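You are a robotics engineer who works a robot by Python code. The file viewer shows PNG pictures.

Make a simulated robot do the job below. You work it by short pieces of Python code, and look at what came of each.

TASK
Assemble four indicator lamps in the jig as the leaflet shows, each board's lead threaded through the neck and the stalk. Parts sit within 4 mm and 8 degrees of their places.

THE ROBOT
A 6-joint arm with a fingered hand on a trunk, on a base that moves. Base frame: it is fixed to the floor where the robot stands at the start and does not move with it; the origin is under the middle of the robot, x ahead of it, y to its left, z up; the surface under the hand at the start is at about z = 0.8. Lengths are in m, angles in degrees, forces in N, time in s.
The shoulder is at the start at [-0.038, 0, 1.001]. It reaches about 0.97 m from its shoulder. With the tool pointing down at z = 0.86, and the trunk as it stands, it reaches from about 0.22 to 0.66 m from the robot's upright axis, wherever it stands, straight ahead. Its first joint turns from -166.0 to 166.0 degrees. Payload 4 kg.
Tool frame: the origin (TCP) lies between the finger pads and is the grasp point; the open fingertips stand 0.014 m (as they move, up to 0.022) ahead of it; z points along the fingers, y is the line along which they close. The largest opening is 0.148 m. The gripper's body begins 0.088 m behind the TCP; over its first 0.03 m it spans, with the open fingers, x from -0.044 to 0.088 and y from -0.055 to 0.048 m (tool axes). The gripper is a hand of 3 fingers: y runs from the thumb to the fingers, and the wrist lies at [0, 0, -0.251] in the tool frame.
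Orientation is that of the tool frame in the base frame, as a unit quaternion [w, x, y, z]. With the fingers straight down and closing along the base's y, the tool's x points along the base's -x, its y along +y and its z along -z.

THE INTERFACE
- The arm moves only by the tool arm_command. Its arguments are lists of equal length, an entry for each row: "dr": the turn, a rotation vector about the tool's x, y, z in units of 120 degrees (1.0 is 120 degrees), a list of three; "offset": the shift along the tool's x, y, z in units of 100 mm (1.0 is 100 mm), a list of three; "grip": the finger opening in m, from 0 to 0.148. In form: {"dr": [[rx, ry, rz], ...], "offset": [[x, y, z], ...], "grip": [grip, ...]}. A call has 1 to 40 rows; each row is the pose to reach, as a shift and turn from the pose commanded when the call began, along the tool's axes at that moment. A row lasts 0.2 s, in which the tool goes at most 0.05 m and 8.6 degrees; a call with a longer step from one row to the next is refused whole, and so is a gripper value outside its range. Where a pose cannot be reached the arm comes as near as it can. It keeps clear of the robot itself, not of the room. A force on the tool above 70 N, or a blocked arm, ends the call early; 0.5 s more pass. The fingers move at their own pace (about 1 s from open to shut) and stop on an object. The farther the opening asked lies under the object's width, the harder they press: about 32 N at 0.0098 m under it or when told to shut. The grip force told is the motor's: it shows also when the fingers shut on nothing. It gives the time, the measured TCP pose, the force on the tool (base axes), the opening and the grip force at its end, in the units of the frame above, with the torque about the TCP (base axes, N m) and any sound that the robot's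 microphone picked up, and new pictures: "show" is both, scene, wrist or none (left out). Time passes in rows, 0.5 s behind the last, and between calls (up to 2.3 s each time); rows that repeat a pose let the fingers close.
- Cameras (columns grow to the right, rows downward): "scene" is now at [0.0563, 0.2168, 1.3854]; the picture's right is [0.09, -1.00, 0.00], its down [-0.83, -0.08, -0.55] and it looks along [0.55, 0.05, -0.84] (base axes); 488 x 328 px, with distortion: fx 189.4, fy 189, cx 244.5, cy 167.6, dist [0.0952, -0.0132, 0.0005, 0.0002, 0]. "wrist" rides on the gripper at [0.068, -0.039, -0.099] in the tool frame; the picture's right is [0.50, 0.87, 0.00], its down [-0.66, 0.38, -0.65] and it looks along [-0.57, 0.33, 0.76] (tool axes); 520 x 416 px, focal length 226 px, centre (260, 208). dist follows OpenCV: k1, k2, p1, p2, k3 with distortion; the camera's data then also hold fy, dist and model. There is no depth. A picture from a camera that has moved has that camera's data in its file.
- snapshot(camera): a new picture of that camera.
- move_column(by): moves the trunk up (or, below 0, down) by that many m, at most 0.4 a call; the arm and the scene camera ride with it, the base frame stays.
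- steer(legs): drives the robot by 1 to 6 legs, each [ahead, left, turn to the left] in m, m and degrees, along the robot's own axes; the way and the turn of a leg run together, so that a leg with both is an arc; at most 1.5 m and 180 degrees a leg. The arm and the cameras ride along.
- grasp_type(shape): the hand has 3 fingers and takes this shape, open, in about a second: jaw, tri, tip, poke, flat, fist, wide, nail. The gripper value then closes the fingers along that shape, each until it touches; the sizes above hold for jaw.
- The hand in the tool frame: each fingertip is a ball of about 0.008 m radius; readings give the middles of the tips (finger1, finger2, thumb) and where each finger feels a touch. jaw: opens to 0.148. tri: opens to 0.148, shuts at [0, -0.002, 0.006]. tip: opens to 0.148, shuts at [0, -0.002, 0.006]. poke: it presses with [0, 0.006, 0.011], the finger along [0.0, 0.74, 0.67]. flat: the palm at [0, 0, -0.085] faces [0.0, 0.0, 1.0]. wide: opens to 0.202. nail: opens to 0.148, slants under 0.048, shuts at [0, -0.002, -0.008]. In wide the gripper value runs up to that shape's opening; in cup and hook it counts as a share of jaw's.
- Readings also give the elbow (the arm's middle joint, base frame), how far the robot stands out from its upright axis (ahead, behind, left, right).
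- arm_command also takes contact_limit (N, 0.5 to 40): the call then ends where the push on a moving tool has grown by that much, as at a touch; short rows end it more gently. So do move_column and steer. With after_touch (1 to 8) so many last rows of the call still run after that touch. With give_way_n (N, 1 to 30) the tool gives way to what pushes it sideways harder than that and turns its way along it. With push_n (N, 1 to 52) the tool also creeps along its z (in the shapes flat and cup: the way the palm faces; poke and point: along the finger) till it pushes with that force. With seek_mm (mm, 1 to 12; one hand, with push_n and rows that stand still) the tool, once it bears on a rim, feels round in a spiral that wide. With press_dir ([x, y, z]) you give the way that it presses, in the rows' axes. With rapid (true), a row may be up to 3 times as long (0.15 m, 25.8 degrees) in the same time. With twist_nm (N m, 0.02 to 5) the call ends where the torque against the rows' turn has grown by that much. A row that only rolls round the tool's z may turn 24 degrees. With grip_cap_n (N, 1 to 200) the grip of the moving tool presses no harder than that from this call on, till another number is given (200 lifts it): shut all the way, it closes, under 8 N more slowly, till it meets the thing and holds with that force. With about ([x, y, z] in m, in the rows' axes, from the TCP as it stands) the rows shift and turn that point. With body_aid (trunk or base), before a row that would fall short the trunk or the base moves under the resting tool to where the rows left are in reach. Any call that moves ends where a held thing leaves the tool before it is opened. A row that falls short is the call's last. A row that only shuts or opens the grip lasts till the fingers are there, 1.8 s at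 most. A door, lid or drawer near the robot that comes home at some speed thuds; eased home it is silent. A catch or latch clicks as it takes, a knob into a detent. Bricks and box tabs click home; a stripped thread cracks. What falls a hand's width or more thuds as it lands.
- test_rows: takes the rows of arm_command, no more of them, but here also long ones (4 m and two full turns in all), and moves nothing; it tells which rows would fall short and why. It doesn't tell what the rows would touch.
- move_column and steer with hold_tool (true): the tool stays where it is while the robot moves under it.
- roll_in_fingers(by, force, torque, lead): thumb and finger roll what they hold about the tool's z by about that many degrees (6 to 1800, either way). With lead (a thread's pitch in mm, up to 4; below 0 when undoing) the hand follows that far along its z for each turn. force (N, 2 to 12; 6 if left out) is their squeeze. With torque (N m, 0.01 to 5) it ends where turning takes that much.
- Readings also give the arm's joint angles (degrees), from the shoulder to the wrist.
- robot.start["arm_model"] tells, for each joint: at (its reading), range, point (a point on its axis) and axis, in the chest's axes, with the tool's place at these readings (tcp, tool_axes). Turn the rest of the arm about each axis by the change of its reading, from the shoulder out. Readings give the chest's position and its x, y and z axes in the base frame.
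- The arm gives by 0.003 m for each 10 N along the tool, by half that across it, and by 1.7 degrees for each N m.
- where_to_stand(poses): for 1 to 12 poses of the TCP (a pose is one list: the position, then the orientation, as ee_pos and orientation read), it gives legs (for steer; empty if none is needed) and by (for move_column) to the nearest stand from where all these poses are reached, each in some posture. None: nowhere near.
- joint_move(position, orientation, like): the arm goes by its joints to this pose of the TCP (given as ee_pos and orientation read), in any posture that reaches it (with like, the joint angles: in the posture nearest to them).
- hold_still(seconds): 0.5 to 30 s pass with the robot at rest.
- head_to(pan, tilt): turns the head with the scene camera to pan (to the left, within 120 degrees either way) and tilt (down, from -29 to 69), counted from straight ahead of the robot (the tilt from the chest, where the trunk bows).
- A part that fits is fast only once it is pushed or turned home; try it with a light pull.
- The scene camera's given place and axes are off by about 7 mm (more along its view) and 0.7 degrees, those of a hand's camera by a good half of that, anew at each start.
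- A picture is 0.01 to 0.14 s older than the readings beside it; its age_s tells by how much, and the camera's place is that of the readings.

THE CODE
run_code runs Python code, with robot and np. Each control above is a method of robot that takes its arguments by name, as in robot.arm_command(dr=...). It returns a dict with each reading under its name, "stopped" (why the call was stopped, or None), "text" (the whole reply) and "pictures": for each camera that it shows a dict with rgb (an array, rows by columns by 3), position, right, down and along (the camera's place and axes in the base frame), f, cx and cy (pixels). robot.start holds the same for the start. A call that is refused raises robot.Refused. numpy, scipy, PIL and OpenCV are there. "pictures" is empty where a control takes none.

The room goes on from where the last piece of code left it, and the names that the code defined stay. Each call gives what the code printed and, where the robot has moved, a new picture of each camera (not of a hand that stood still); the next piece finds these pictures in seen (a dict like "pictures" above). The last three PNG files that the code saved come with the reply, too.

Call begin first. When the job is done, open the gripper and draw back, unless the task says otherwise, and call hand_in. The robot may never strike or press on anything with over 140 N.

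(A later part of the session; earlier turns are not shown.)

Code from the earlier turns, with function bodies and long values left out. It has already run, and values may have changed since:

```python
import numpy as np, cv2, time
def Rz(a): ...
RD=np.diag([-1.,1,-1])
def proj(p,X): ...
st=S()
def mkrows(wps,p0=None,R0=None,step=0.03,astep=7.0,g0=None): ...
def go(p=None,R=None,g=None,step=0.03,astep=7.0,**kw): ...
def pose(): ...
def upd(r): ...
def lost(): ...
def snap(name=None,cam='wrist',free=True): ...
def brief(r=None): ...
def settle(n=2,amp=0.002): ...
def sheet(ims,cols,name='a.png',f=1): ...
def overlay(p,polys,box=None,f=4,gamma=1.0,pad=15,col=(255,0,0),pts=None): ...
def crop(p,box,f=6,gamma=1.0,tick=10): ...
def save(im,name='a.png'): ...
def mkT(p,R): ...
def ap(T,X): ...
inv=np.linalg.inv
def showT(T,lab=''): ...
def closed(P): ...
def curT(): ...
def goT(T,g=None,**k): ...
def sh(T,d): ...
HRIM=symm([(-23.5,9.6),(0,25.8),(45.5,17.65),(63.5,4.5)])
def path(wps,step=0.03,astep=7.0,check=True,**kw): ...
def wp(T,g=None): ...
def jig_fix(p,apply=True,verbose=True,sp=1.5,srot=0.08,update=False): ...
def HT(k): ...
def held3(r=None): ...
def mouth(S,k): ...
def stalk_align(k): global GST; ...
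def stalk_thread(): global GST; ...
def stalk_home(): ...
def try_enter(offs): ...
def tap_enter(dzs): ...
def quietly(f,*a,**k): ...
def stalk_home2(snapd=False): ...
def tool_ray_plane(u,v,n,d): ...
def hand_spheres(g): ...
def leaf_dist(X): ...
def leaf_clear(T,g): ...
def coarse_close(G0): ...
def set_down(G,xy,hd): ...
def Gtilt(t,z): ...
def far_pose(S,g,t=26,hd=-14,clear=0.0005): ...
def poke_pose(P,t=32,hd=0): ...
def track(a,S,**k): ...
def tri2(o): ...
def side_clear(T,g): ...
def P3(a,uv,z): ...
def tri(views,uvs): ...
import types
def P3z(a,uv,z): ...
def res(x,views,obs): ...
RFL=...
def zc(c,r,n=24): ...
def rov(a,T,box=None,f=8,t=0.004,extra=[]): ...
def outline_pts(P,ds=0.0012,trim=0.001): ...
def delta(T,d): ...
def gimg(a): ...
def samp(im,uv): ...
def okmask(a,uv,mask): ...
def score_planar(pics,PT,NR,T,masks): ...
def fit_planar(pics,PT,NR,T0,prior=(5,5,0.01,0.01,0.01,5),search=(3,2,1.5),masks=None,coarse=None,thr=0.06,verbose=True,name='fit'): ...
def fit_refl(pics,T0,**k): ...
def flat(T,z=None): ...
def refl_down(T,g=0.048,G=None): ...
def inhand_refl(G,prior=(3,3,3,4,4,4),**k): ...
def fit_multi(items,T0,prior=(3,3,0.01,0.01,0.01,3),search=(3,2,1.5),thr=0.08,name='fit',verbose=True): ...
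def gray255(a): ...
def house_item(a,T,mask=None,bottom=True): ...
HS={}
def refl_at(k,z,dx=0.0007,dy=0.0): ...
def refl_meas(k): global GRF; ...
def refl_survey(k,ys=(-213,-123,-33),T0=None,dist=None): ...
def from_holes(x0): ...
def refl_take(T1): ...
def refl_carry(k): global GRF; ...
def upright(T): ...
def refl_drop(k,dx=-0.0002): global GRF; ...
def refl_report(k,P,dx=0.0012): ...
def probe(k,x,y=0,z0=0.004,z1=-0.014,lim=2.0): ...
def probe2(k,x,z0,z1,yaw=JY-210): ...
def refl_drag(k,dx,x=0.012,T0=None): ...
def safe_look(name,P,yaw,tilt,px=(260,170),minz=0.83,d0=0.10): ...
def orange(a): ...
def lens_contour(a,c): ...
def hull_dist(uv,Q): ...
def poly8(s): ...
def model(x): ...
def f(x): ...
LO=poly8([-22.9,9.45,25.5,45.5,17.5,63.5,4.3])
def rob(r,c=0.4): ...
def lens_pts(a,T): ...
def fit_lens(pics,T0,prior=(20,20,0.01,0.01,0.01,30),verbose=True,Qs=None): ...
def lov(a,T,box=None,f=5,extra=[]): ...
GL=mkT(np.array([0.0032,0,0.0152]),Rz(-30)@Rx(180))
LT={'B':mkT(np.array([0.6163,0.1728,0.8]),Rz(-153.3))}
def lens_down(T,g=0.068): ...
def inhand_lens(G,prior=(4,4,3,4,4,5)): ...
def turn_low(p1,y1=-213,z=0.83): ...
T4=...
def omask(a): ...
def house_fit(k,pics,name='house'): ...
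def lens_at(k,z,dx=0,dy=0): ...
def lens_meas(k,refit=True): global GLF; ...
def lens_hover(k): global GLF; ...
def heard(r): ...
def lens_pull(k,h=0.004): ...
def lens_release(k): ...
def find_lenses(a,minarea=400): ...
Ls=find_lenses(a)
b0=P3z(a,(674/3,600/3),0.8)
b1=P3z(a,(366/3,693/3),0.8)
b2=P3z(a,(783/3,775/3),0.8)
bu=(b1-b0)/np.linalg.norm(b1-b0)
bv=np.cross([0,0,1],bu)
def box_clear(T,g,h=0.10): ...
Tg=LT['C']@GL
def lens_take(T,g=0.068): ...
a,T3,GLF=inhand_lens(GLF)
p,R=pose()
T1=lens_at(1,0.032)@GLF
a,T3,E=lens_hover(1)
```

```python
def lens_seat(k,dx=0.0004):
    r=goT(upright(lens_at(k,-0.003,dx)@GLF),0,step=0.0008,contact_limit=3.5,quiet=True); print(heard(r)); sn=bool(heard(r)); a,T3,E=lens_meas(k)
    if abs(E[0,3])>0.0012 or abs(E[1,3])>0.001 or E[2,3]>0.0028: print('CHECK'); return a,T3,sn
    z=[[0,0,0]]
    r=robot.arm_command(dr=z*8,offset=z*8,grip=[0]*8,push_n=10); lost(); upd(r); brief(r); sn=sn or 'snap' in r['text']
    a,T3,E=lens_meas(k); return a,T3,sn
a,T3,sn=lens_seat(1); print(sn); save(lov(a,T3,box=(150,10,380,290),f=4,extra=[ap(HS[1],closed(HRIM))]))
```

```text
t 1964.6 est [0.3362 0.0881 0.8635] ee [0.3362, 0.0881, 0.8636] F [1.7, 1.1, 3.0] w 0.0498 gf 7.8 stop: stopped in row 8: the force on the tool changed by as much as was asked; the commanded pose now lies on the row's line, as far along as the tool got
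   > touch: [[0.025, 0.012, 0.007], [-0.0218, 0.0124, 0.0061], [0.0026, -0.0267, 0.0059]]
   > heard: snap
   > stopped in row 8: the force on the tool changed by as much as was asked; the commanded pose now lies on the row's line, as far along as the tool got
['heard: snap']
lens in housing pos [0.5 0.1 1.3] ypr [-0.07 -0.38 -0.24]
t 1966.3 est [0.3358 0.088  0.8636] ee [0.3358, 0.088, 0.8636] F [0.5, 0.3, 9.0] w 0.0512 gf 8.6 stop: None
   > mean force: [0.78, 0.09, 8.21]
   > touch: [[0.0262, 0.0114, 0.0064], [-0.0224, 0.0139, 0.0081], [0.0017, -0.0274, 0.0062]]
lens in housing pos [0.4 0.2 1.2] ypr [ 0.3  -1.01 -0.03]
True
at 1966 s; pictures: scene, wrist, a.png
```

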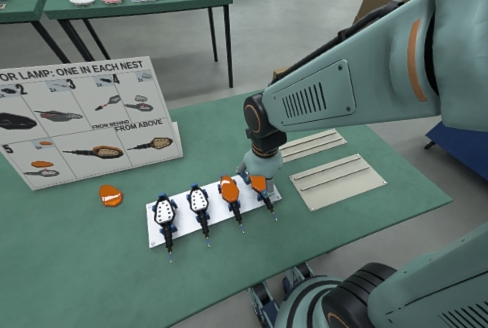

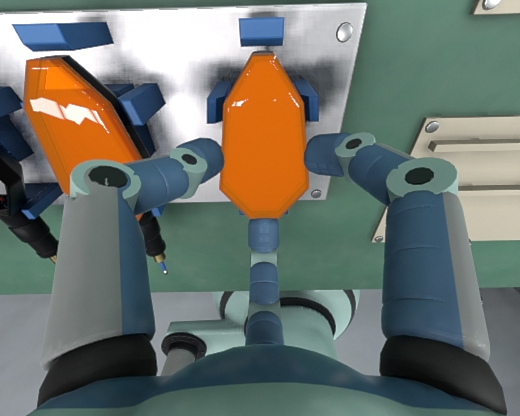

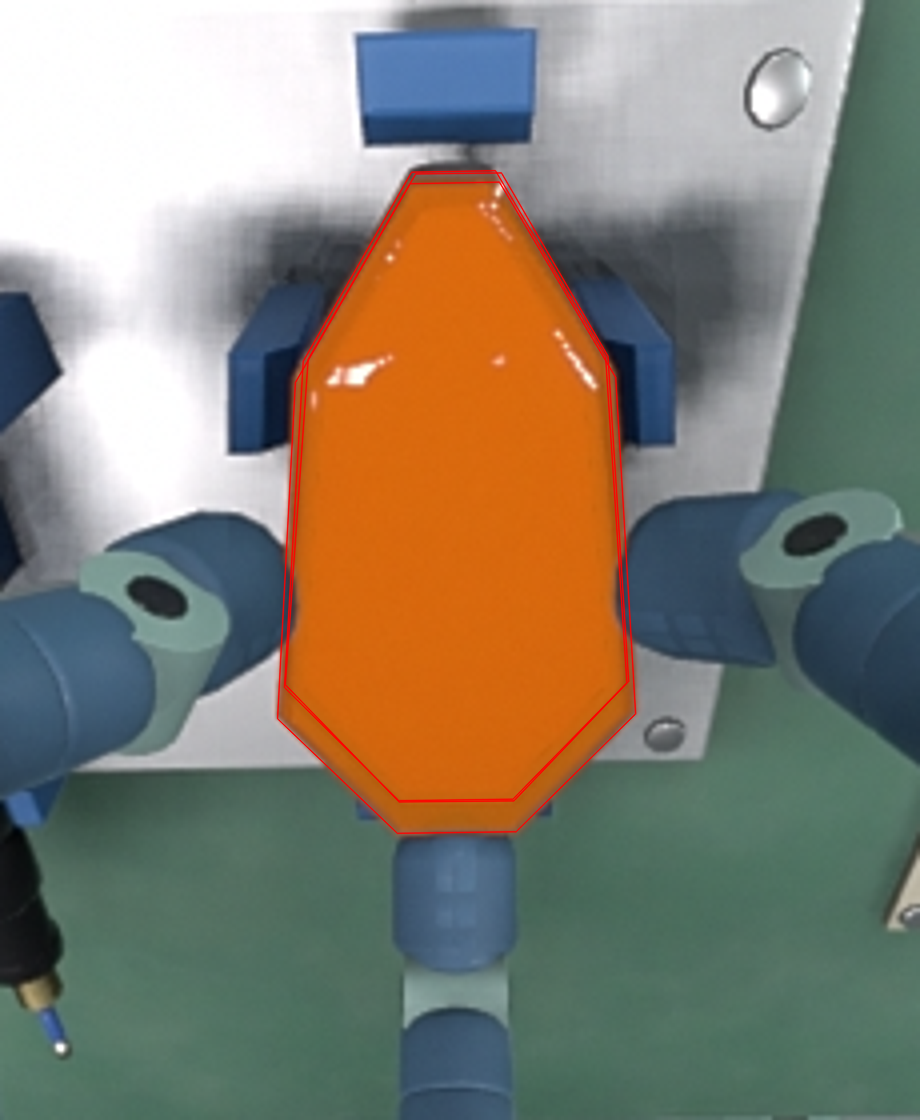

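```python
def rawz(dz,n,**kw):
    r=robot.arm_command(dr=[[0,0,0]]*n,offset=[[0,0,-dz*10*(i+1)/n] for i in range(n)],grip=[0]*n,**kw); lost(); upd(r); return r
def lens_test(k):
    z0=st.r['ee_pos'][2]; r=rawz(0.0055,6); h=robot.hold_still(seconds=3); print('lifted by',round((h['ee_pos'][2]-z0)*1e3,1),'mm; mean F',h.get('mean force'),h['contact_force'],heard(r))
    a,T3,E=lens_meas(k); im=crop(a,(205,20,325,130),f=6)
    z=[[0,0,0]]; r=rawz(-0.002,3); r=robot.arm_command(dr=z*7,offset=z*7,grip=[0]*7,push_n=2.5); lost(); upd(r); brief(r); a,T3,E=lens_meas(k)
    return im
i0=crop(snap(),(205,20,325,130),f=6); i1=lens_test(1); a,T=lens_release(1)
sheet([i0,i1,lov(a,T,box=(190,10,340,190),f=4)],3)
```

```text
lifted by 0.1 mm; mean F [1.43, 0.1, -0.48] [0.5, 0.6, -0.8] []
lens in housing pos [ 0.3 -0.1  1.6] ypr [ 0.17 -1.72 -0.05]
t 1973.2 est [0.335  0.0885 0.8644] ee [0.335, 0.0885, 0.8644] F [0.8, -0.4, 3.0] w 0.0508 gf 8.1 stop: None
   > mean force: [1.02, -0.34, 2.4]
   > touch: [[0.0263, 0.0122, 0.0058], [-0.0219, 0.0128, 0.0057], [0.0021, -0.0276, 0.0059]]
lens in housing pos [0.4 0.1 1.4] ypr [ 0.29 -1.46 -0.17]
lens [0.36 0.07 1.01 0.03 0.96 0.33] n [269] med 0.08 p90 0.64 sd [0.06 0.06 0.12 0.42 0.59 0.08]
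lens in nominal housing pos [-0.7 -0.3  1. ] ypr [-0.27  0.96  0.03]
at 1976 s; pictures: scene, wrist
```

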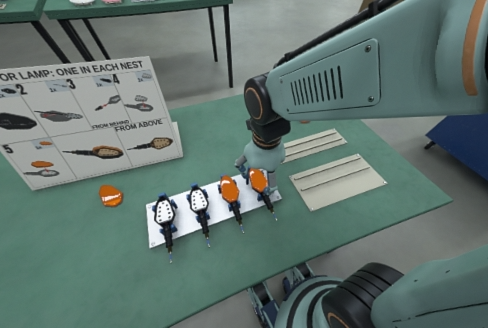

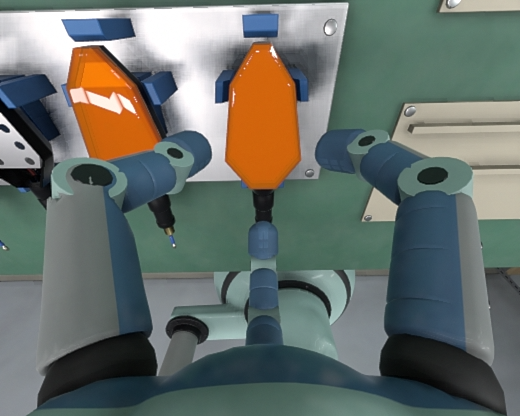

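```python
Tg=LT['D']@GL
go(np.array([0.40,0.05,0.915]),None,0.063,quiet=True)
go(Tg[:3,3]+[-0.03,0.0,0.10],Tg[:3,:3],0.063,quiet=True)
go(Tg[:3,3]+[-0.02,0.0,0.045],Tg[:3,:3],0.063,quiet=True); snap(); settle(1); a=snap(); LT['D']=fit_lens([a],LT['D']); showT(LT['D']); print(box_clear(curT(),0.063),box_clear(LT['D']@GL,0.063))
bx=np.array([b0,b0+0.2*bu,b0+0.2*bu+[0,0,0.095],b0+[0,0,0.095],b0,b0+0.13*bv])
save(overlay(a,[ap(LT['D'],closed(LO)),bx[[0,3]],np.array([b0,b0+0.08*bu])],box=(0,0,520,416),f=3))
```

```text
lens [-1.15  0.97  0.    0.   -0.   -0.12] n [340] med 0.21 p90 0.4 sd [0.03 0.05 0.01 0.01 0.01 0.08]
 pos [ 558.5 -235.8  800. ] ypr [46.23 -0.    0.  ]
(np.float64(29.6), array([ 55.,  31., -32.,  14.])) (np.float64(10.9), array([ 55.,  31., -32.,  14.]))
at 1982 s; pictures: scene, wrist, a.png
```

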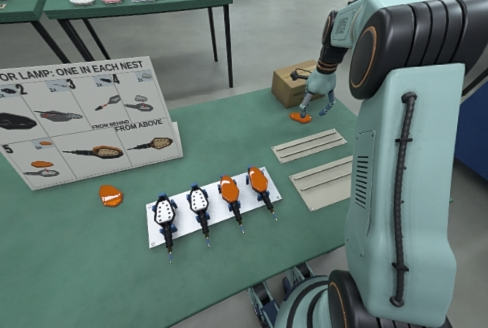

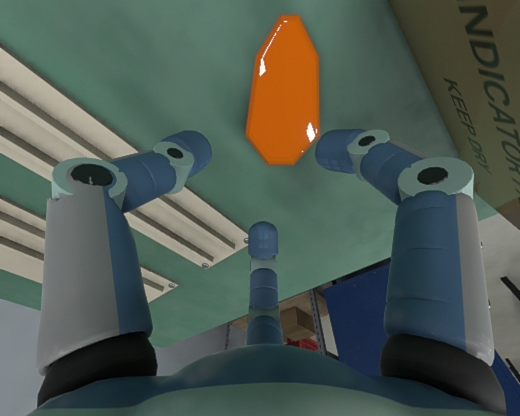

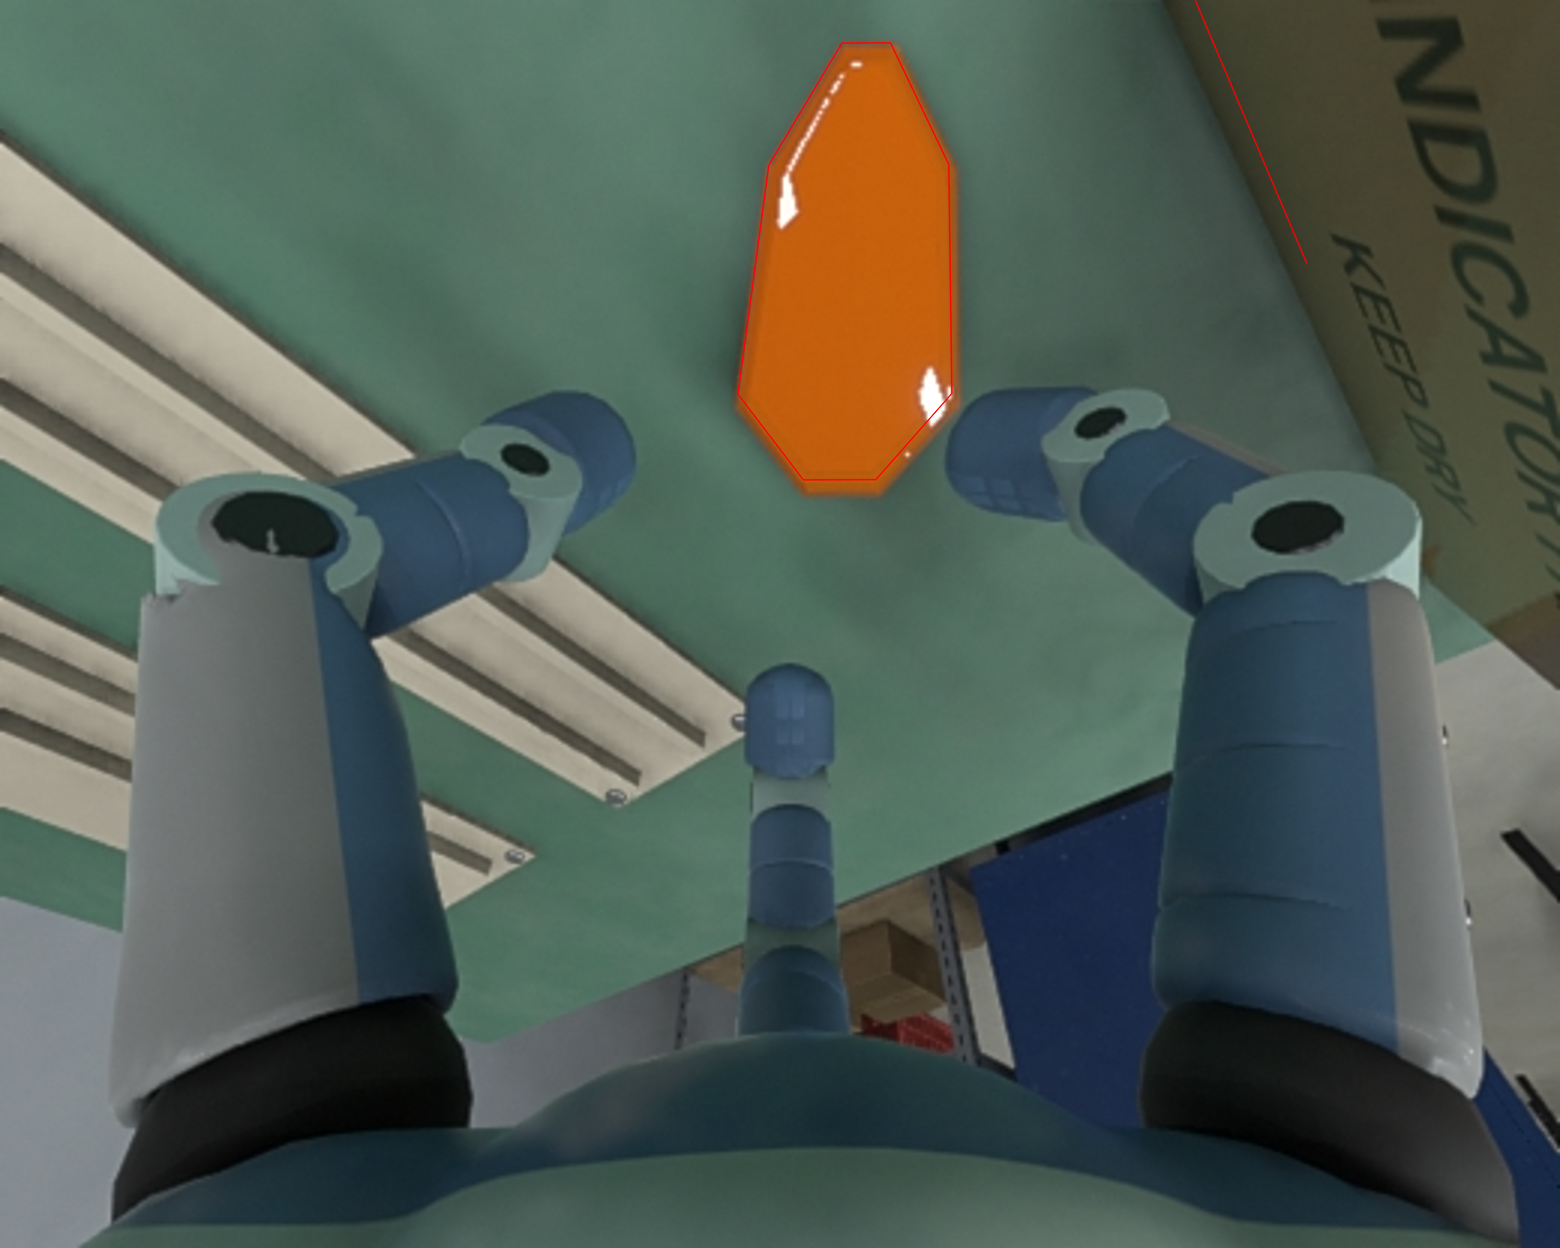

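```python
e0=P3z(a,(1163/3,0),0.8); e1=P3z(a,(1385/3,475/3),0.8); e2=P3z(a,(1490/3,637/3),0.8); print(e0,e1,e2)
Ti=inv(curT()); Cc=np.ravel(ap(Ti,a['position']))
def ray(uv):
    d=np.array(a['along'])+np.array(a['right'])*(uv[0]-a['cx'])/a['f']+np.array(a['down'])*(uv[1]-a['cy'])/a['f']; return Ti[:3,:3]@d
er=np.array([np.cos(np.radians(30)),np.sin(np.radians(30)),0]); el=np.array([np.sin(np.radians(30)),-np.cos(np.radians(30)),0])
for off in (0.009,0.011,0.013):
    for uv in ((1298/3,527/3),(1421/3,525/3)):
        d=ray(uv); t=(off-Cc@el)/(d@el); P=Cc+t*d; print(off,'r',round(P@er*1e3,1),'z',round(P[2]*1e3,1),end=' | ')
    print()
print((LT['D']@GL)[:3,3])
```

```text
[ 0.6428 -0.2213  0.8   ] [ 0.6455 -0.3502  0.8   ] [ 0.6539 -0.4369  0.8   ]
0.009 r 60.7 z -42.2 | 0.009 r 67.6 z -47.3 | 
0.011 r 59.8 z -44.2 | 0.011 r 66.4 z -49.1 | 
0.013 r 58.8 z -46.2 | 0.013 r 65.3 z -50.9 | 
[ 0.5607 -0.2335  0.8152]
at 1982 s; pictures: none, as the robot has not moved
```

```python
a,T3,GLF=lens_take(LT['D'],g=0.063); save(lov(a,T3,box=(130,20,400,290),f=3))
```

```text
lens [ 0.33 -0.62  0.   -0.   -0.   -0.06] n [343] med 0.24 p90 0.39 sd [0.04 0.05 0.01 0.01 0.01 0.07]
lens pos [ 559.2 -236.   800. ] ypr [46.18 -0.    0.  ]
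lens [-0.25 -0.15 -0.   -0.   -0.    0.18] n [364] med 0.17 p90 0.34 sd [0.04 0.04 0.01 0.01 0.01 0.06]
t 1987.6 est [ 0.5598 -0.2345  0.8151] ee [0.5598, -0.2345, 0.8151] F [-1.2, -0.1, 1.3] w 0.0641 gf 0.0 stop: stopped in row 6: the force on the tool changed by as much as was asked; the commanded pose now lies on the row's line, as far along as the tool got
   > stopped in row 6: the force on the tool changed by as much as was asked; the commanded pose now lies on the row's line, as far along as the tool got
lens [ 0.04  0.66 -0.28 -0.   -0.   -0.01] n [375] med 0.17 p90 0.32 sd [0.04 0.04 0.07 0.01 0.01 0.06]
tool in lens pos [ 2.8 -0.  16. ] ypr [-30.27   0.01 179.98]
[[0.0281, 0.017, 0.0062], [-0.0289, 0.0157, 0.0046], [-0.0004, -0.0322, 0.0064]] [[0.0247, 0.0127, 0.0061], [-0.0231, 0.0128, 0.0054], [0.0024, -0.0261, 0.0062]]
lens [-0.11 -0.83  0.89 -0.59 -0.89  0.15] n [288] med 0.13 p90 0.36 sd [0.04 0.04 0.09 0.3  0.32 0.06]
   tool in lens pos [ 3.2  0.6 15. ] ypr [ -30.42    1.07 -179.96]
lens [-0.01  0.09  0.14  0.15 -0.11 -0.06] n [292] med 0.12 p90 0.37 sd [0.04 0.04 0.09 0.3  0.31 0.06]
   tool in lens pos [ 3.2  0.6 14.9] ypr [-30.36   1.09 179.85]
[[0.0252, 0.0121, 0.0057], [-0.0235, 0.0134, 0.006], [0.0024, -0.027, 0.006]] 0.0503
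lens [ 0.08  0.02 -0.09 -0.15 -0.05  0.22] n [292] med 0.11 p90 0.32 sd [0.04 0.04 0.08 0.28 0.31 0.06]
   tool in lens pos [ 3.2  0.5 15. ] ypr [-30.57   1.2  179.96]
at 1993 s; pictures: scene, wrist, a.png
```

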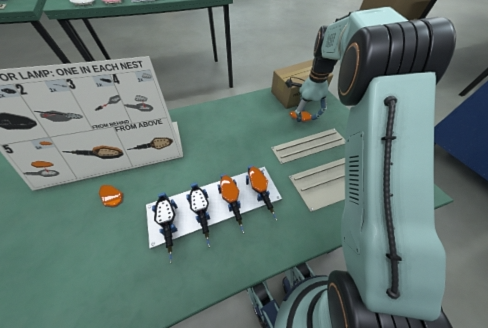

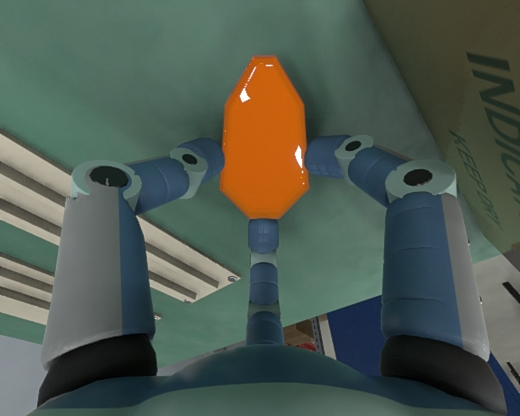

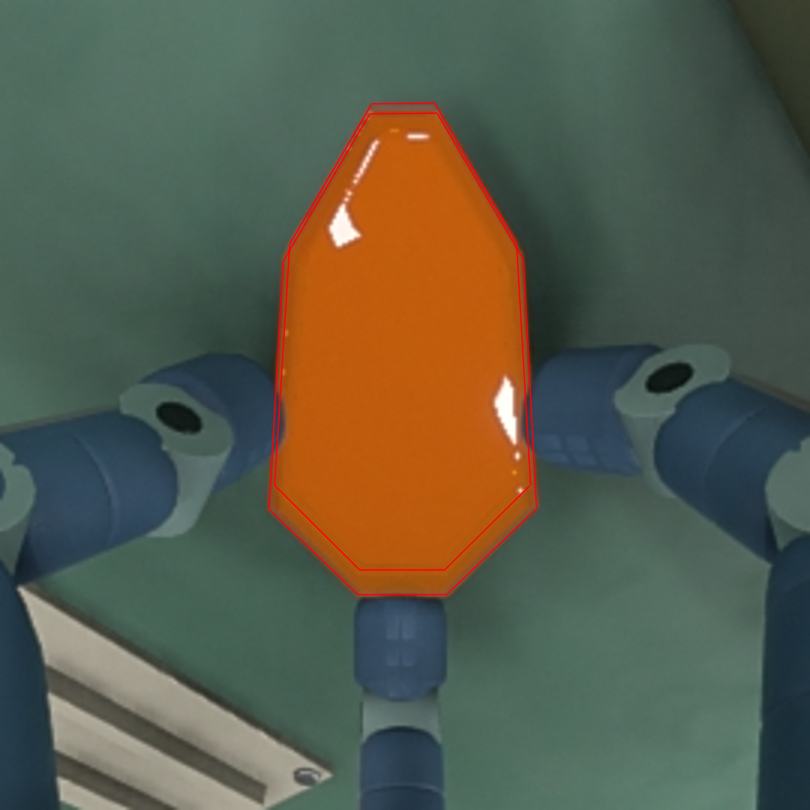

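```python
p,R=pose(); go(p+[-0.012,0.01,0.008],R,0,step=0.008,quiet=True)
turn_low([0.55,0.0],z=0.835); a,T3,GLF=inhand_lens(GLF); assert held3()
p,R=pose(); T1=lens_at(3,0.034)@GLF
w=[(np.array([0.50,0.12,0.875]),R,0),(np.array([0.44,0.24,0.897]),R,0),wp(T1,0)]
print([leaf_clear(mkT(x[0],x[1]),0.05)[0] for x in w])
path(w,step=0.018,quiet=True)
a,T3,E=lens_hover(3); save(lov(a,T3,box=(150,10,380,290),f=4,extra=[ap(HS[3],closed(HRIM))]))
```

```text
lens [ 0.36 -0.01 -0.62  0.11 -0.27  0.37] n [296] med 0.1 p90 0.32 sd [0.04 0.04 0.08 0.28 0.3  0.06]
   tool in lens pos [ 2.9  0.5 15.6] ypr [-30.94   1.38 179.73]
[np.float64(100.6), np.float64(112.2), np.float64(189.8)]
lens [ 0.15  0.1  -0.32  0.46  2.04 -0.03] n [227] med 0.09 p90 0.37 sd [0.05 0.04 0.08 0.29 0.4  0.06]
   tool in lens pos [ 2.2  0.6 16. ] ypr [ -30.9    -0.61 -179.62]
jig_fix [ 0.62 -0.54  1.58 -0.   -0.   -0.  ] n 291 med 0.22 sd [0.05 0.08 0.16]
lens in housing pos [-1.2 -0.3  8.5] ypr [-1.08  0.03 -0.54]
lens in housing pos [0.8 0.4 3.6] ypr [ 0.23 -0.25  0.13]
at 2008 s; pictures: scene, wrist, a.png
```

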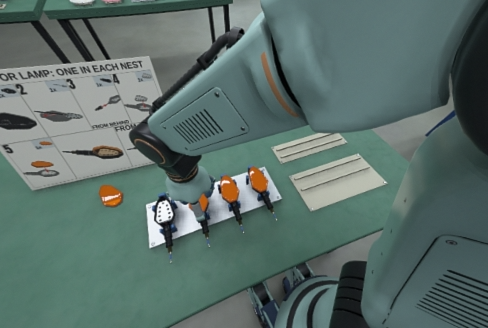

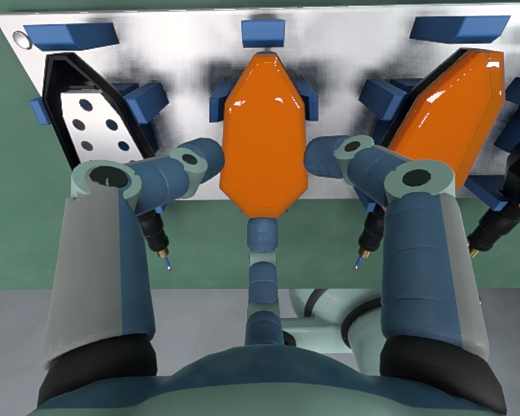

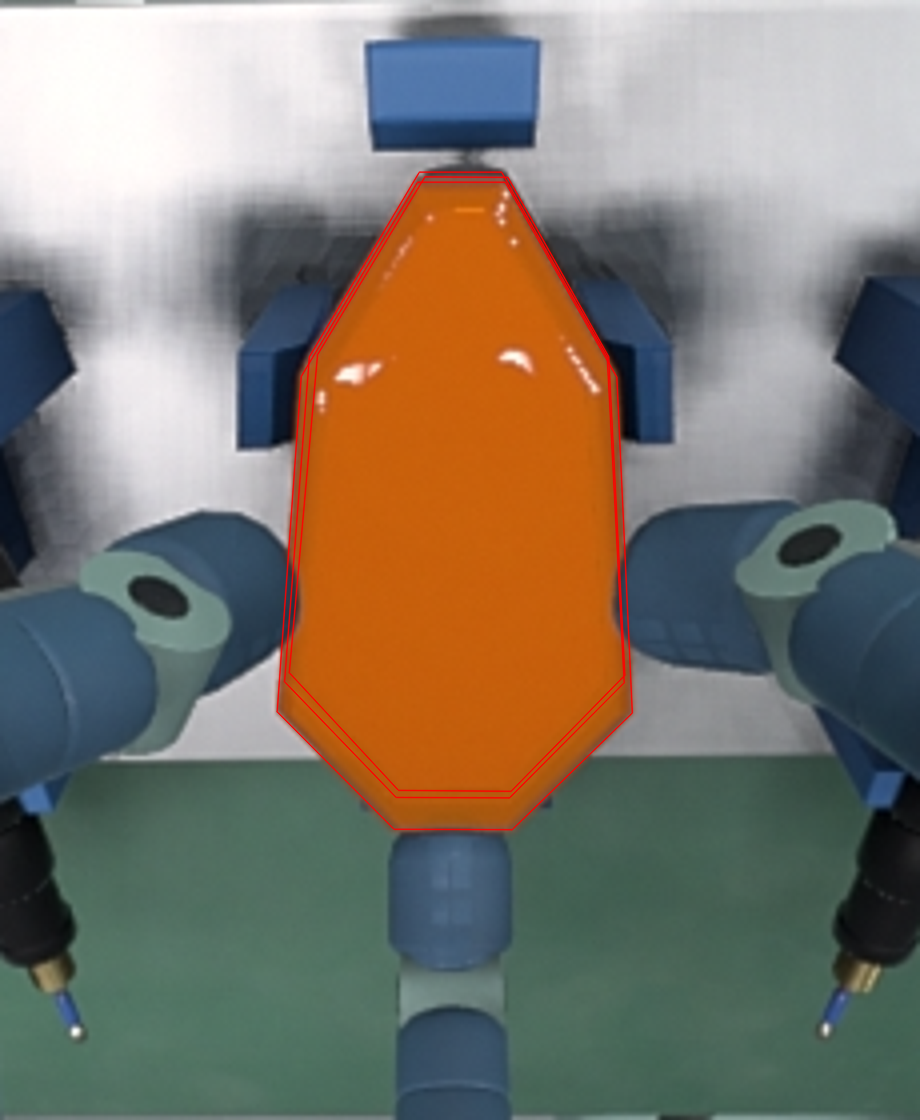

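```python
a,T3,sn=lens_seat(3); print(sn); save(lov(a,T3,box=(150,10,380,290),f=4,extra=[ap(HS[3],closed(HRIM))]))
```

```text
t 2010.3 est [0.3468 0.2689 0.8647] ee [0.3468, 0.2689, 0.8648] F [-0.3, 0.6, 0.9] w 0.0499 gf 8.1 stop: stopped in row 7: the force on the tool changed by as much as was asked; the commanded pose now lies on the row's line, as far along as the tool got
   > touch: [[0.0248, 0.0129, 0.0064], [-0.0223, 0.0128, 0.0058], [0.002, -0.0272, 0.006]]
   > heard: snap
   > stopped in row 7: the force on the tool changed by as much as was asked; the commanded pose now lies on the row's line, as far along as the tool got
['heard: snap']
lens in housing pos [ 0.4 -0.1  1.5] ypr [ 1.42 -1.29  0.34]
t 2012.2 est [0.3464 0.2678 0.8633] ee [0.3464, 0.2678, 0.8633] F [-0.7, -0.5, 8.3] w 0.0504 gf 8.1 stop: None
   > mean force: [-0.36, -0.12, 8.53]
   > touch: [[0.0245, 0.0117, 0.0046], [-0.0235, 0.014, 0.007], [0.0014, -0.0265, 0.006]]
lens in housing pos [ 0.4 -0.1  1.5] ypr [ 1.41 -1.64  0.6 ]
True
at 2012 s; pictures: scene, wrist, a.png
```

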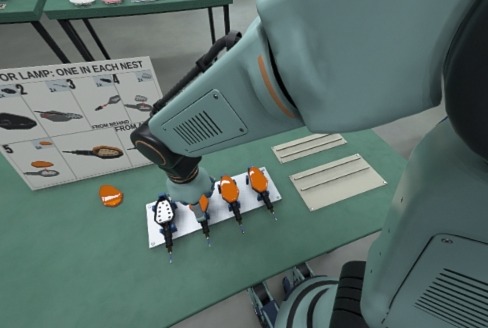

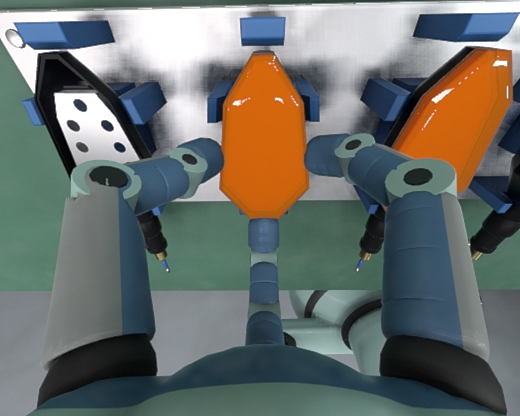

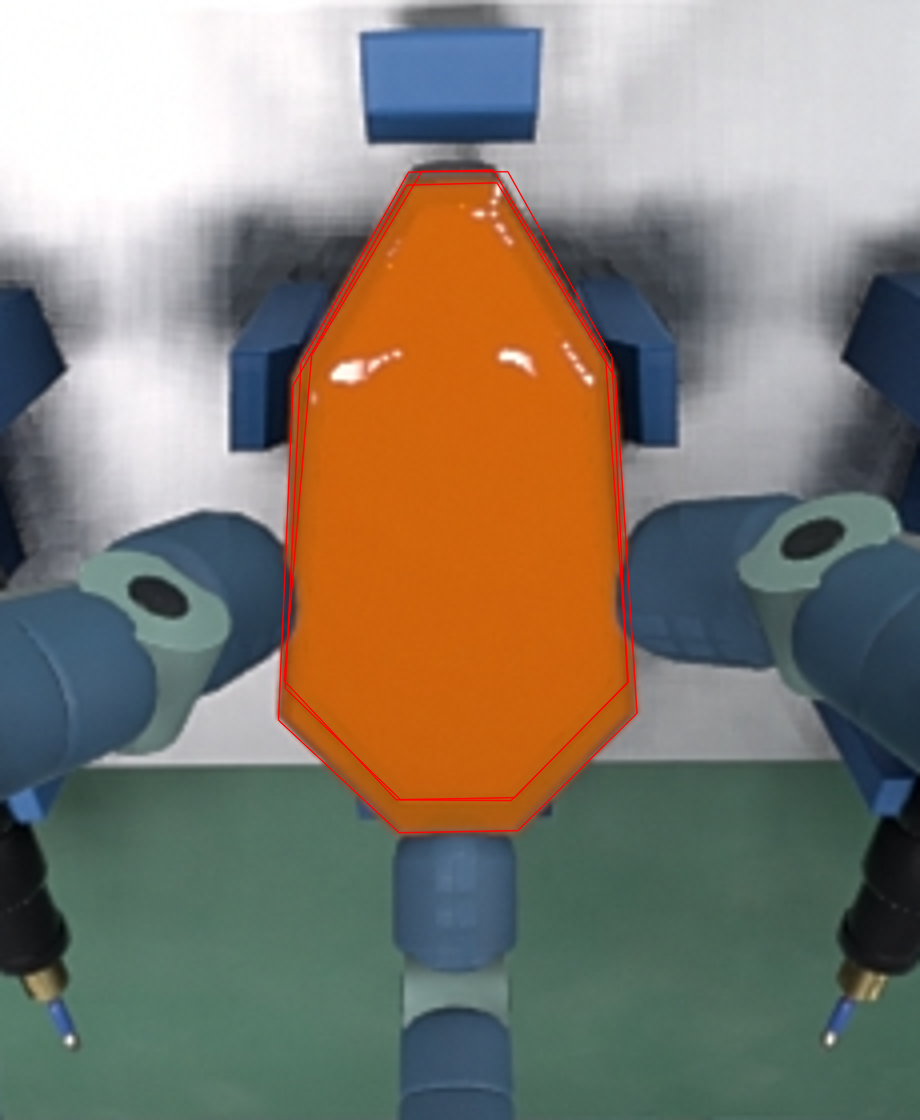

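```python
def lens_test(k,up=0.007):
    z0=st.r['ee_pos'][2]; r=rawz(up,7); h=robot.hold_still(seconds=3); print('lifted by',round((h['ee_pos'][2]-z0)*1e3,1),'mm; mean F',h.get('mean force'),h['contact_force'],heard(r))
    a,T3,E=lens_meas(k); im=crop(a,(205,20,325,130),f=5)
    z=[[0,0,0]]; r=rawz(-0.002,3); r=robot.arm_command(dr=z*8,offset=z*8,grip=[0]*8,push_n=2.5); lost(); upd(r); brief(r); a,T3,E=lens_meas(k)
    return im
i0=crop(snap(),(205,20,325,130),f=5); i1=lens_test(3); a,T=lens_release(3)
sheet([i0,i1,lov(a,T,box=(190,10,340,190),f=4)],3)
go(np.r_[pose()[0][:2],0.925],None,0.1,quiet=True)
go(np.array([0.40,0.40,0.93]),Rz(-130)@RD,0.1,quiet=True); go(np.array([0.44,0.48,0.91]),Rz(-40)@RD,0.1,quiet=True); print(leaf_clear(curT(),0.1))
snap(); settle(1); a=snap(); Ls=find_lenses(a)
```

```text
lifted by 2.7 mm; mean F [-0.11, 0.05, -0.5] [0.1, 1.0, -0.4] []
lens in housing pos [ 0.6 -0.3  3.5] ypr [ 1.68 -1.83  0.39]
t 2019.5 est [0.346  0.2673 0.8633] ee [0.346, 0.2673, 0.8633] F [0.6, -0.5, 2.8] w 0.0491 gf 8.1 stop: None
   > mean force: [-0.14, 0.03, 2.09]
   > touch: [[0.0254, 0.0126, 0.0053], [-0.0214, 0.0135, 0.006], [0.002, -0.0272, 0.0064]]
lens in housing pos [ 0.7 -0.1  1.7] ypr [ 1.23 -1.99  0.42]
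lens [0.33 0.1  1.82 0.58 0.53 1.54] n [276] med 0.11 p90 0.52 sd [0.06 0.06 0.12 0.43 0.6  0.08]
lens in nominal housing pos [-0.7 -0.2  1.8] ypr [0.44 0.53 0.58]
(np.float64(121.7), array([-50.,  29.,   6.,   9.]))
Traceback (most recent call last):
  File "code295", line 10, in <module>
    snap(); settle(1); a=snap(); Ls=find_lenses(a)
                                    ~~~~~~~~~~~^^^
  File "code284", line 8, in find_lenses
    P=np.array([P3z(a,(uu,vv),0.805) for uu,vv in zip(u[::5],v[::5])]); c=P.mean(0); U,S,Vt=np.linalg.svd(P[:,:2]-c[:2],full_matrices=False); h=np.degrees(np.arctan2(Vt[0,1],Vt[0,0]))
                ~~~^^^^^^^^^^^^^^^^^
  File "code232", line 3, in P3z
    def P3z(a,uv,z): return np.ravel(onz(a,uv[0],uv[1],z))
                                     ~~~^^^^^^^^^^^^^^^^^
TypeError: ray() takes 1 positional argument but 3 were given
at 2031 s; pictures: scene, wrist, a.png
```

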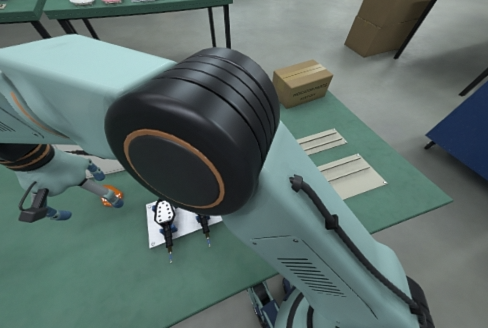

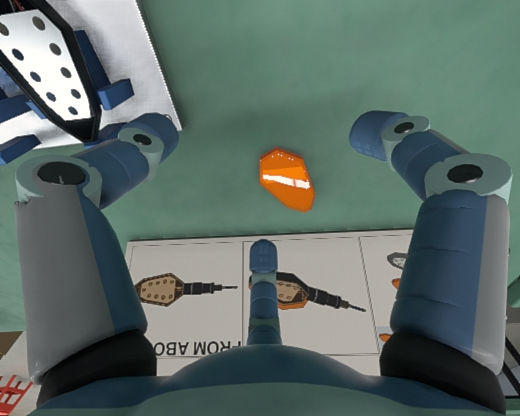

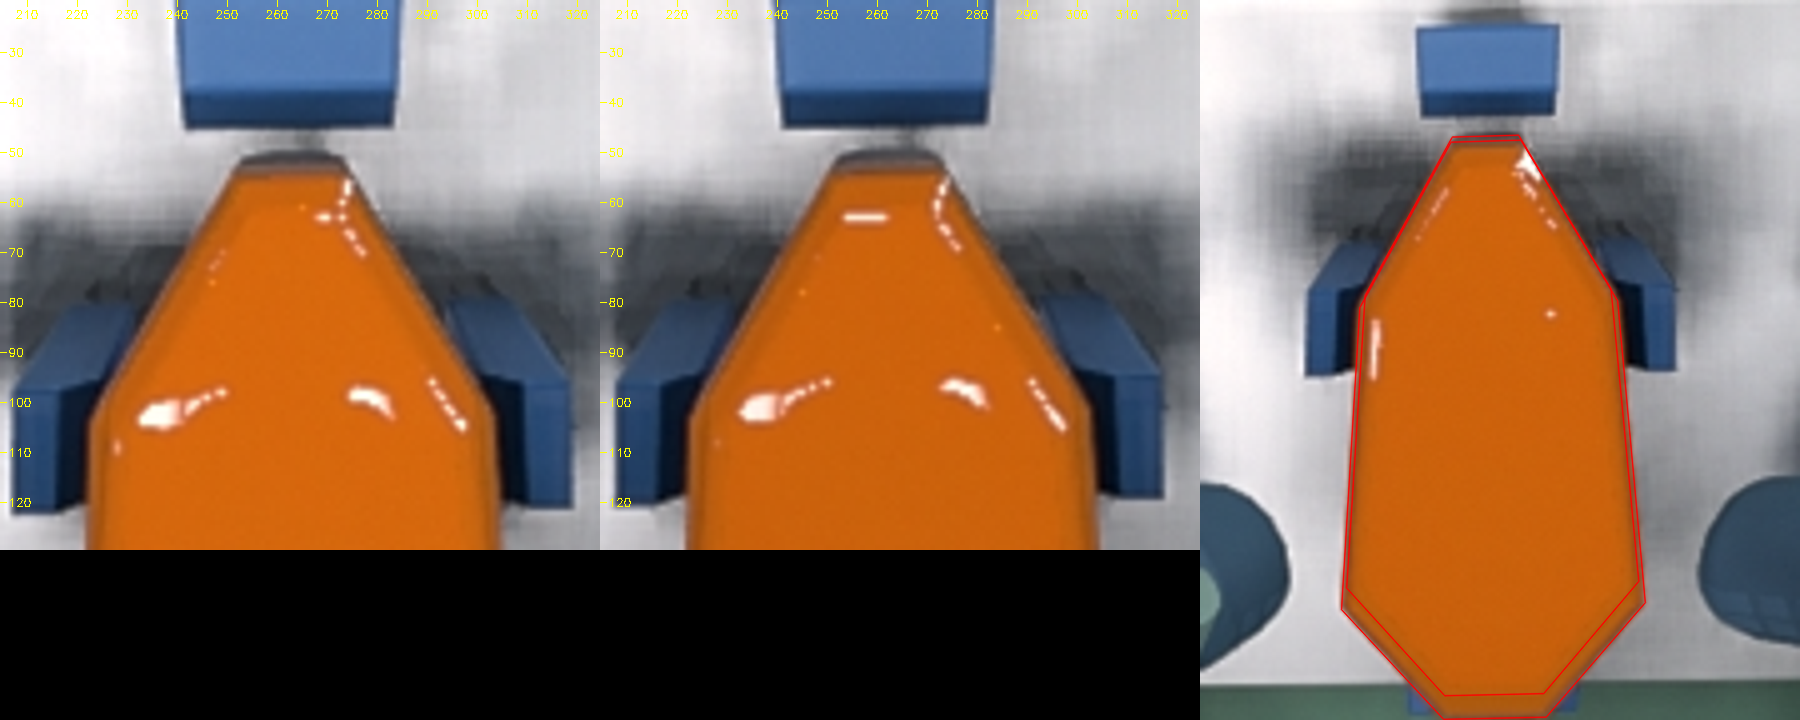

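```python
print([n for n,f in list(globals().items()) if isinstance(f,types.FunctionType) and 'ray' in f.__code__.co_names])
def ray(p,u,v):
    d=np.array(p['along'])+np.array(p['right'])*(u-p['cx'])/p['f']+np.array(p['down'])*(v-p['cy'])/p['f']; return d/np.linalg.norm(d)
def onz(p,u,v,z):
    d=ray(p,u,v); C_=np.array(p['position']); return C_+d*(z-C_[2])/d[2]
print(proj(a,P3z(a,(280,170),0.8)[None]))
Ls=find_lenses(a); LT['A']=Ls[0]; Tg=LT['A']@GL; showT(Tg)
print([leaf_clear(sh(Tg,(0,0,dz)),0.066) for dz in (0,0.03,0.06)])
print(robot.test_rows(**mkrows([(np.array([0.44,0.48,0.91]),Rz(-120)@RD,0.066),wp(sh(Tg,(0,0,0.06)),0.066),wp(Tg,0.066)],step=0.05,astep=8.5))['text'][:300])
save(lov(a,LT['A'],box=(200,120,360,260),f=5))
```

```text
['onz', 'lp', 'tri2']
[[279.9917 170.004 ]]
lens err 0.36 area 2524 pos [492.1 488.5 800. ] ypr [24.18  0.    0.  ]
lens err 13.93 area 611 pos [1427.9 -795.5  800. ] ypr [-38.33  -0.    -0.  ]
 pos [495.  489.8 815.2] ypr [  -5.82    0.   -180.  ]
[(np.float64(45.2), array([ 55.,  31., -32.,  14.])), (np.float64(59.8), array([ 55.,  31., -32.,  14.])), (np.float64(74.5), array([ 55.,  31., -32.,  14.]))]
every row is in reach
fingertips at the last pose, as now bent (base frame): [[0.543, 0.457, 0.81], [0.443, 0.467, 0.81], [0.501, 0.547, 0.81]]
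at 2031 s; pictures: scene, wrist, a.png
```

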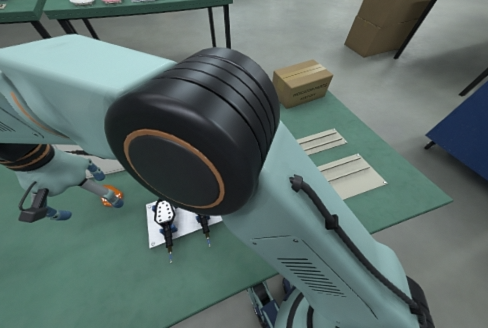

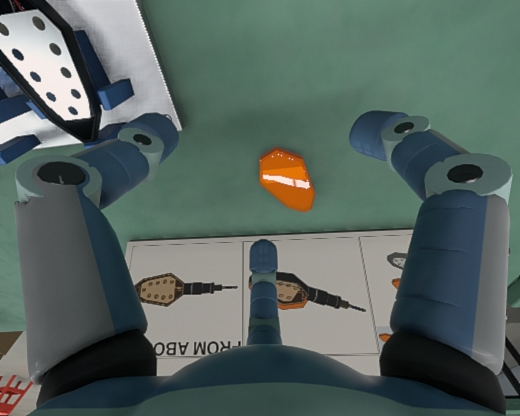

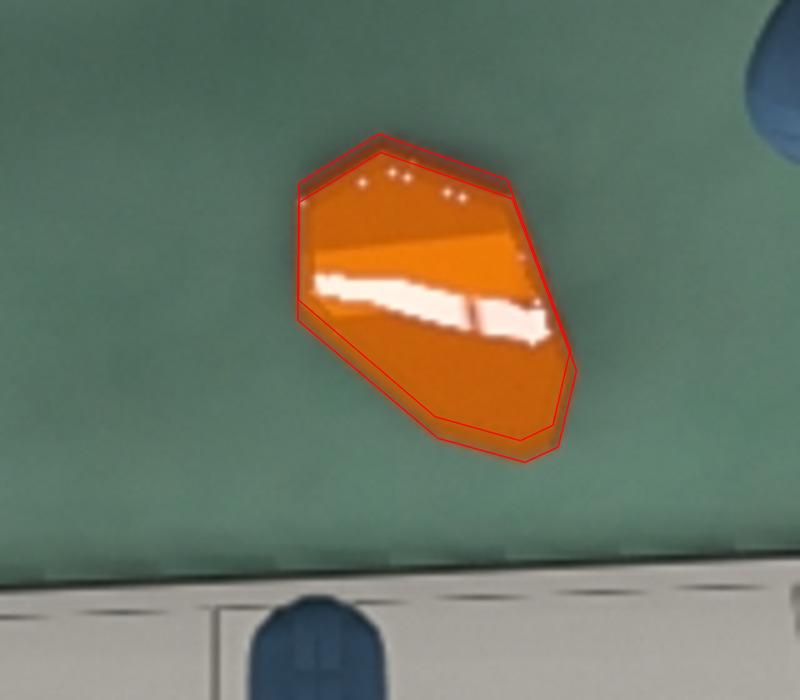

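```python
print([leaf_clear(mkT(np.array([0.44,0.48,0.91]),Rz(y)@RD),0.066)[0] for y in range(-40,-190,-30)])
go(np.array([0.44,0.48,0.91]),Rz(-115)@RD,0.066,quiet=True); go(np.array([0.45,0.48,0.90]),Tg[:3,:3],0.066,quiet=True)
a,T3,GLF=lens_take(LT['A'],g=0.066); save(lov(a,T3,box=(130,20,400,290),f=3))
```

```text
[np.float64(131.4), np.float64(140.1), np.float64(153.3), np.float64(137.3), np.float64(131.4)]
lens [ 0.46 -0.4   0.   -0.   -0.   -0.5 ] n [340] med 0.18 p90 0.37 sd [0.04 0.04 0.01 0.01 0.01 0.07]
lens pos [492.7 488.3 800. ] ypr [23.68 -0.   -0.  ]
lens [ 0.57 -0.4  -0.   -0.   -0.   -0.03] n [369] med 0.19 p90 0.34 sd [0.04 0.04 0.01 0.01 0.01 0.06]
t 2041.9 est [0.4965 0.4893 0.815 ] ee [0.4965, 0.4893, 0.815] F [-0.4, -0.1, 0.3] w 0.0662 gf 0.0 stop: stopped in row 6: the force on the tool changed by as much as was asked; the commanded pose now lies on the row's line, as far along as the tool got
   > stopped in row 6: the force on the tool changed by as much as was asked; the commanded pose now lies on the row's line, as far along as the tool got
lens [ 0.26  0.6  -0.1  -0.   -0.    0.02] n [374] med 0.18 p90 0.33 sd [0.04 0.04 0.07 0.01 0.01 0.06]
tool in lens pos [ 3.5  0.2 15.9] ypr [ -29.92   -0.11 -179.89]
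[[0.0278, 0.0171, 0.0061], [-0.0281, 0.0159, 0.0061], [0.0004, -0.0324, 0.0053]] [[0.0247, 0.0121, 0.007], [-0.0232, 0.0129, 0.0068], [0.0028, -0.0273, 0.0072]]
lens [ 0.53 -0.29  0.15 -0.35 -1.7   0.49] n [288] med 0.11 p90 0.39 sd [0.04 0.05 0.09 0.3  0.31 0.06]
   tool in lens pos [ 3.5  0.3 15.7] ypr [-30.41   1.53 179.55]
lens [-0.03  0.02 -0.05 -0.17  0.16  0.03] n [290] med 0.12 p90 0.38 sd [0.04 0.05 0.09 0.3  0.31 0.06]
   tool in lens pos [ 3.4  0.2 15.8] ypr [-30.43   1.47 179.78]
[[0.0246, 0.0123, 0.0064], [-0.0224, 0.0131, 0.0059], [0.0019, -0.0269, 0.0066]] 0.0501
lens [ 0.33 -0.17  0.32  0.22  1.67  1.09] n [292] med 0.11 p90 0.33 sd [0.04 0.04 0.08 0.29 0.33 0.06]
   tool in lens pos [ 2.7  0.4 15.5] ypr [ -31.51   -0.07 -179.53]
at 2047 s; pictures: scene, wrist, a.png
```

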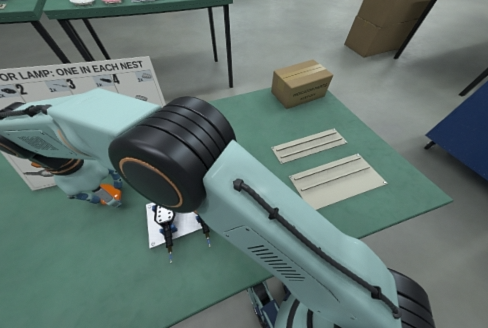

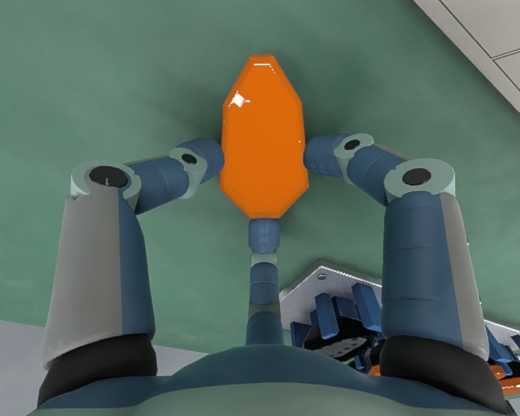

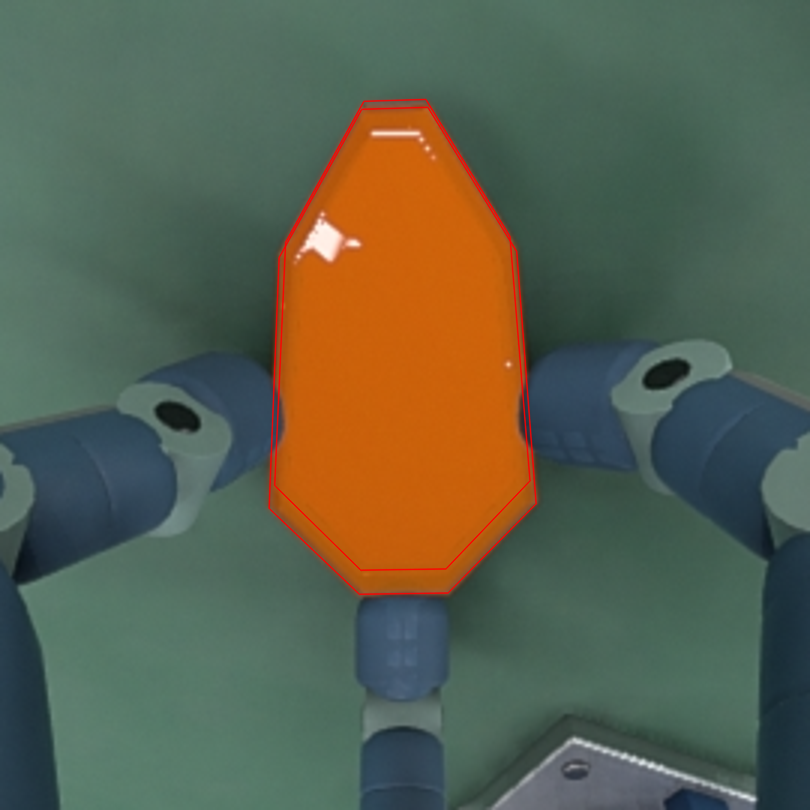

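```python
p,R=pose(); T1=lens_at(4,0.034)@GLF
Pm=np.ravel(ap(HT(4),[-0.012,0.05,0.05]))
path([(np.array([0.47,0.48,0.85]),R,0),(np.array([0.44,0.47,0.895]),T1[:3,:3],0),(Pm,T1[:3,:3],0)],step=0.015,quiet=True); snap(); settle(1)
a,T3,GLF=inhand_lens(GLF); assert held3(); jig_fix(a)
T4=fit_refl([a],refl_at(4,-0.001,0.0015),prior=(3,3,3,4,4,4),coarse=(2,2,2)); showT(inv(HT(4))@T4,'refl 4'); house_fit(4,[a])
i0=overlay(a,[ap(T4,closed(RFL))],box=(240,0,420,220),f=4)
a,T3,E=lens_hover(4); sheet([i0,lov(a,T3,box=(150,10,380,290),f=4,extra=[ap(HS[4],closed(HRIM))])],2)
```

```text
Traceback (most recent call last):
  File "code298", line 3, in <module>
    path([(np.array([0.47,0.48,0.85]),R,0),(np.array([0.44,0.47,0.895]),T1[:3,:3],0),(Pm,T1[:3,:3],0)],step=0.015,quiet=True); snap(); settle(1)
    ~~~~^^^^^^^^^^^^^^^^^^^^^^^^^^^^^^^^^^^^^^^^^^^^^^^^^^^^^^^^^^^^^^^^^^^^^^^^^^^^^^^^^^^^^^^^^^^^^^^^^^^^^^^^^^^^^^^^^^^^^
  File "code51", line 6, in path
    if not t.startswith('every'): raise RuntimeError(t)
                                  ^^^^^^^^^^^^^^^^^^^^^
RuntimeError: would fall short: row 9, 10, 11, 12, 13, 14, 15, 16 (row 9: joint 6 at its end (1 is at the shoulder); short by 0.009 m and 1.0 degrees; no clear posture reaches the last pose from here; it does with the base 0.1 m ahead and 0.0 to the left; it does with the tool turned by [2.0, -15.0, 0.0] degrees about the base axes; with body_aid the robot looks for a place from which the rows are in reach)
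fingertips at the last pose, as now bent (base frame): [[0.355, 0.378, 0.892], [0.309, 0.411, 0.893], [0.359, 0.434, 0.892]]
at 2047 s; pictures: scene, wrist
```

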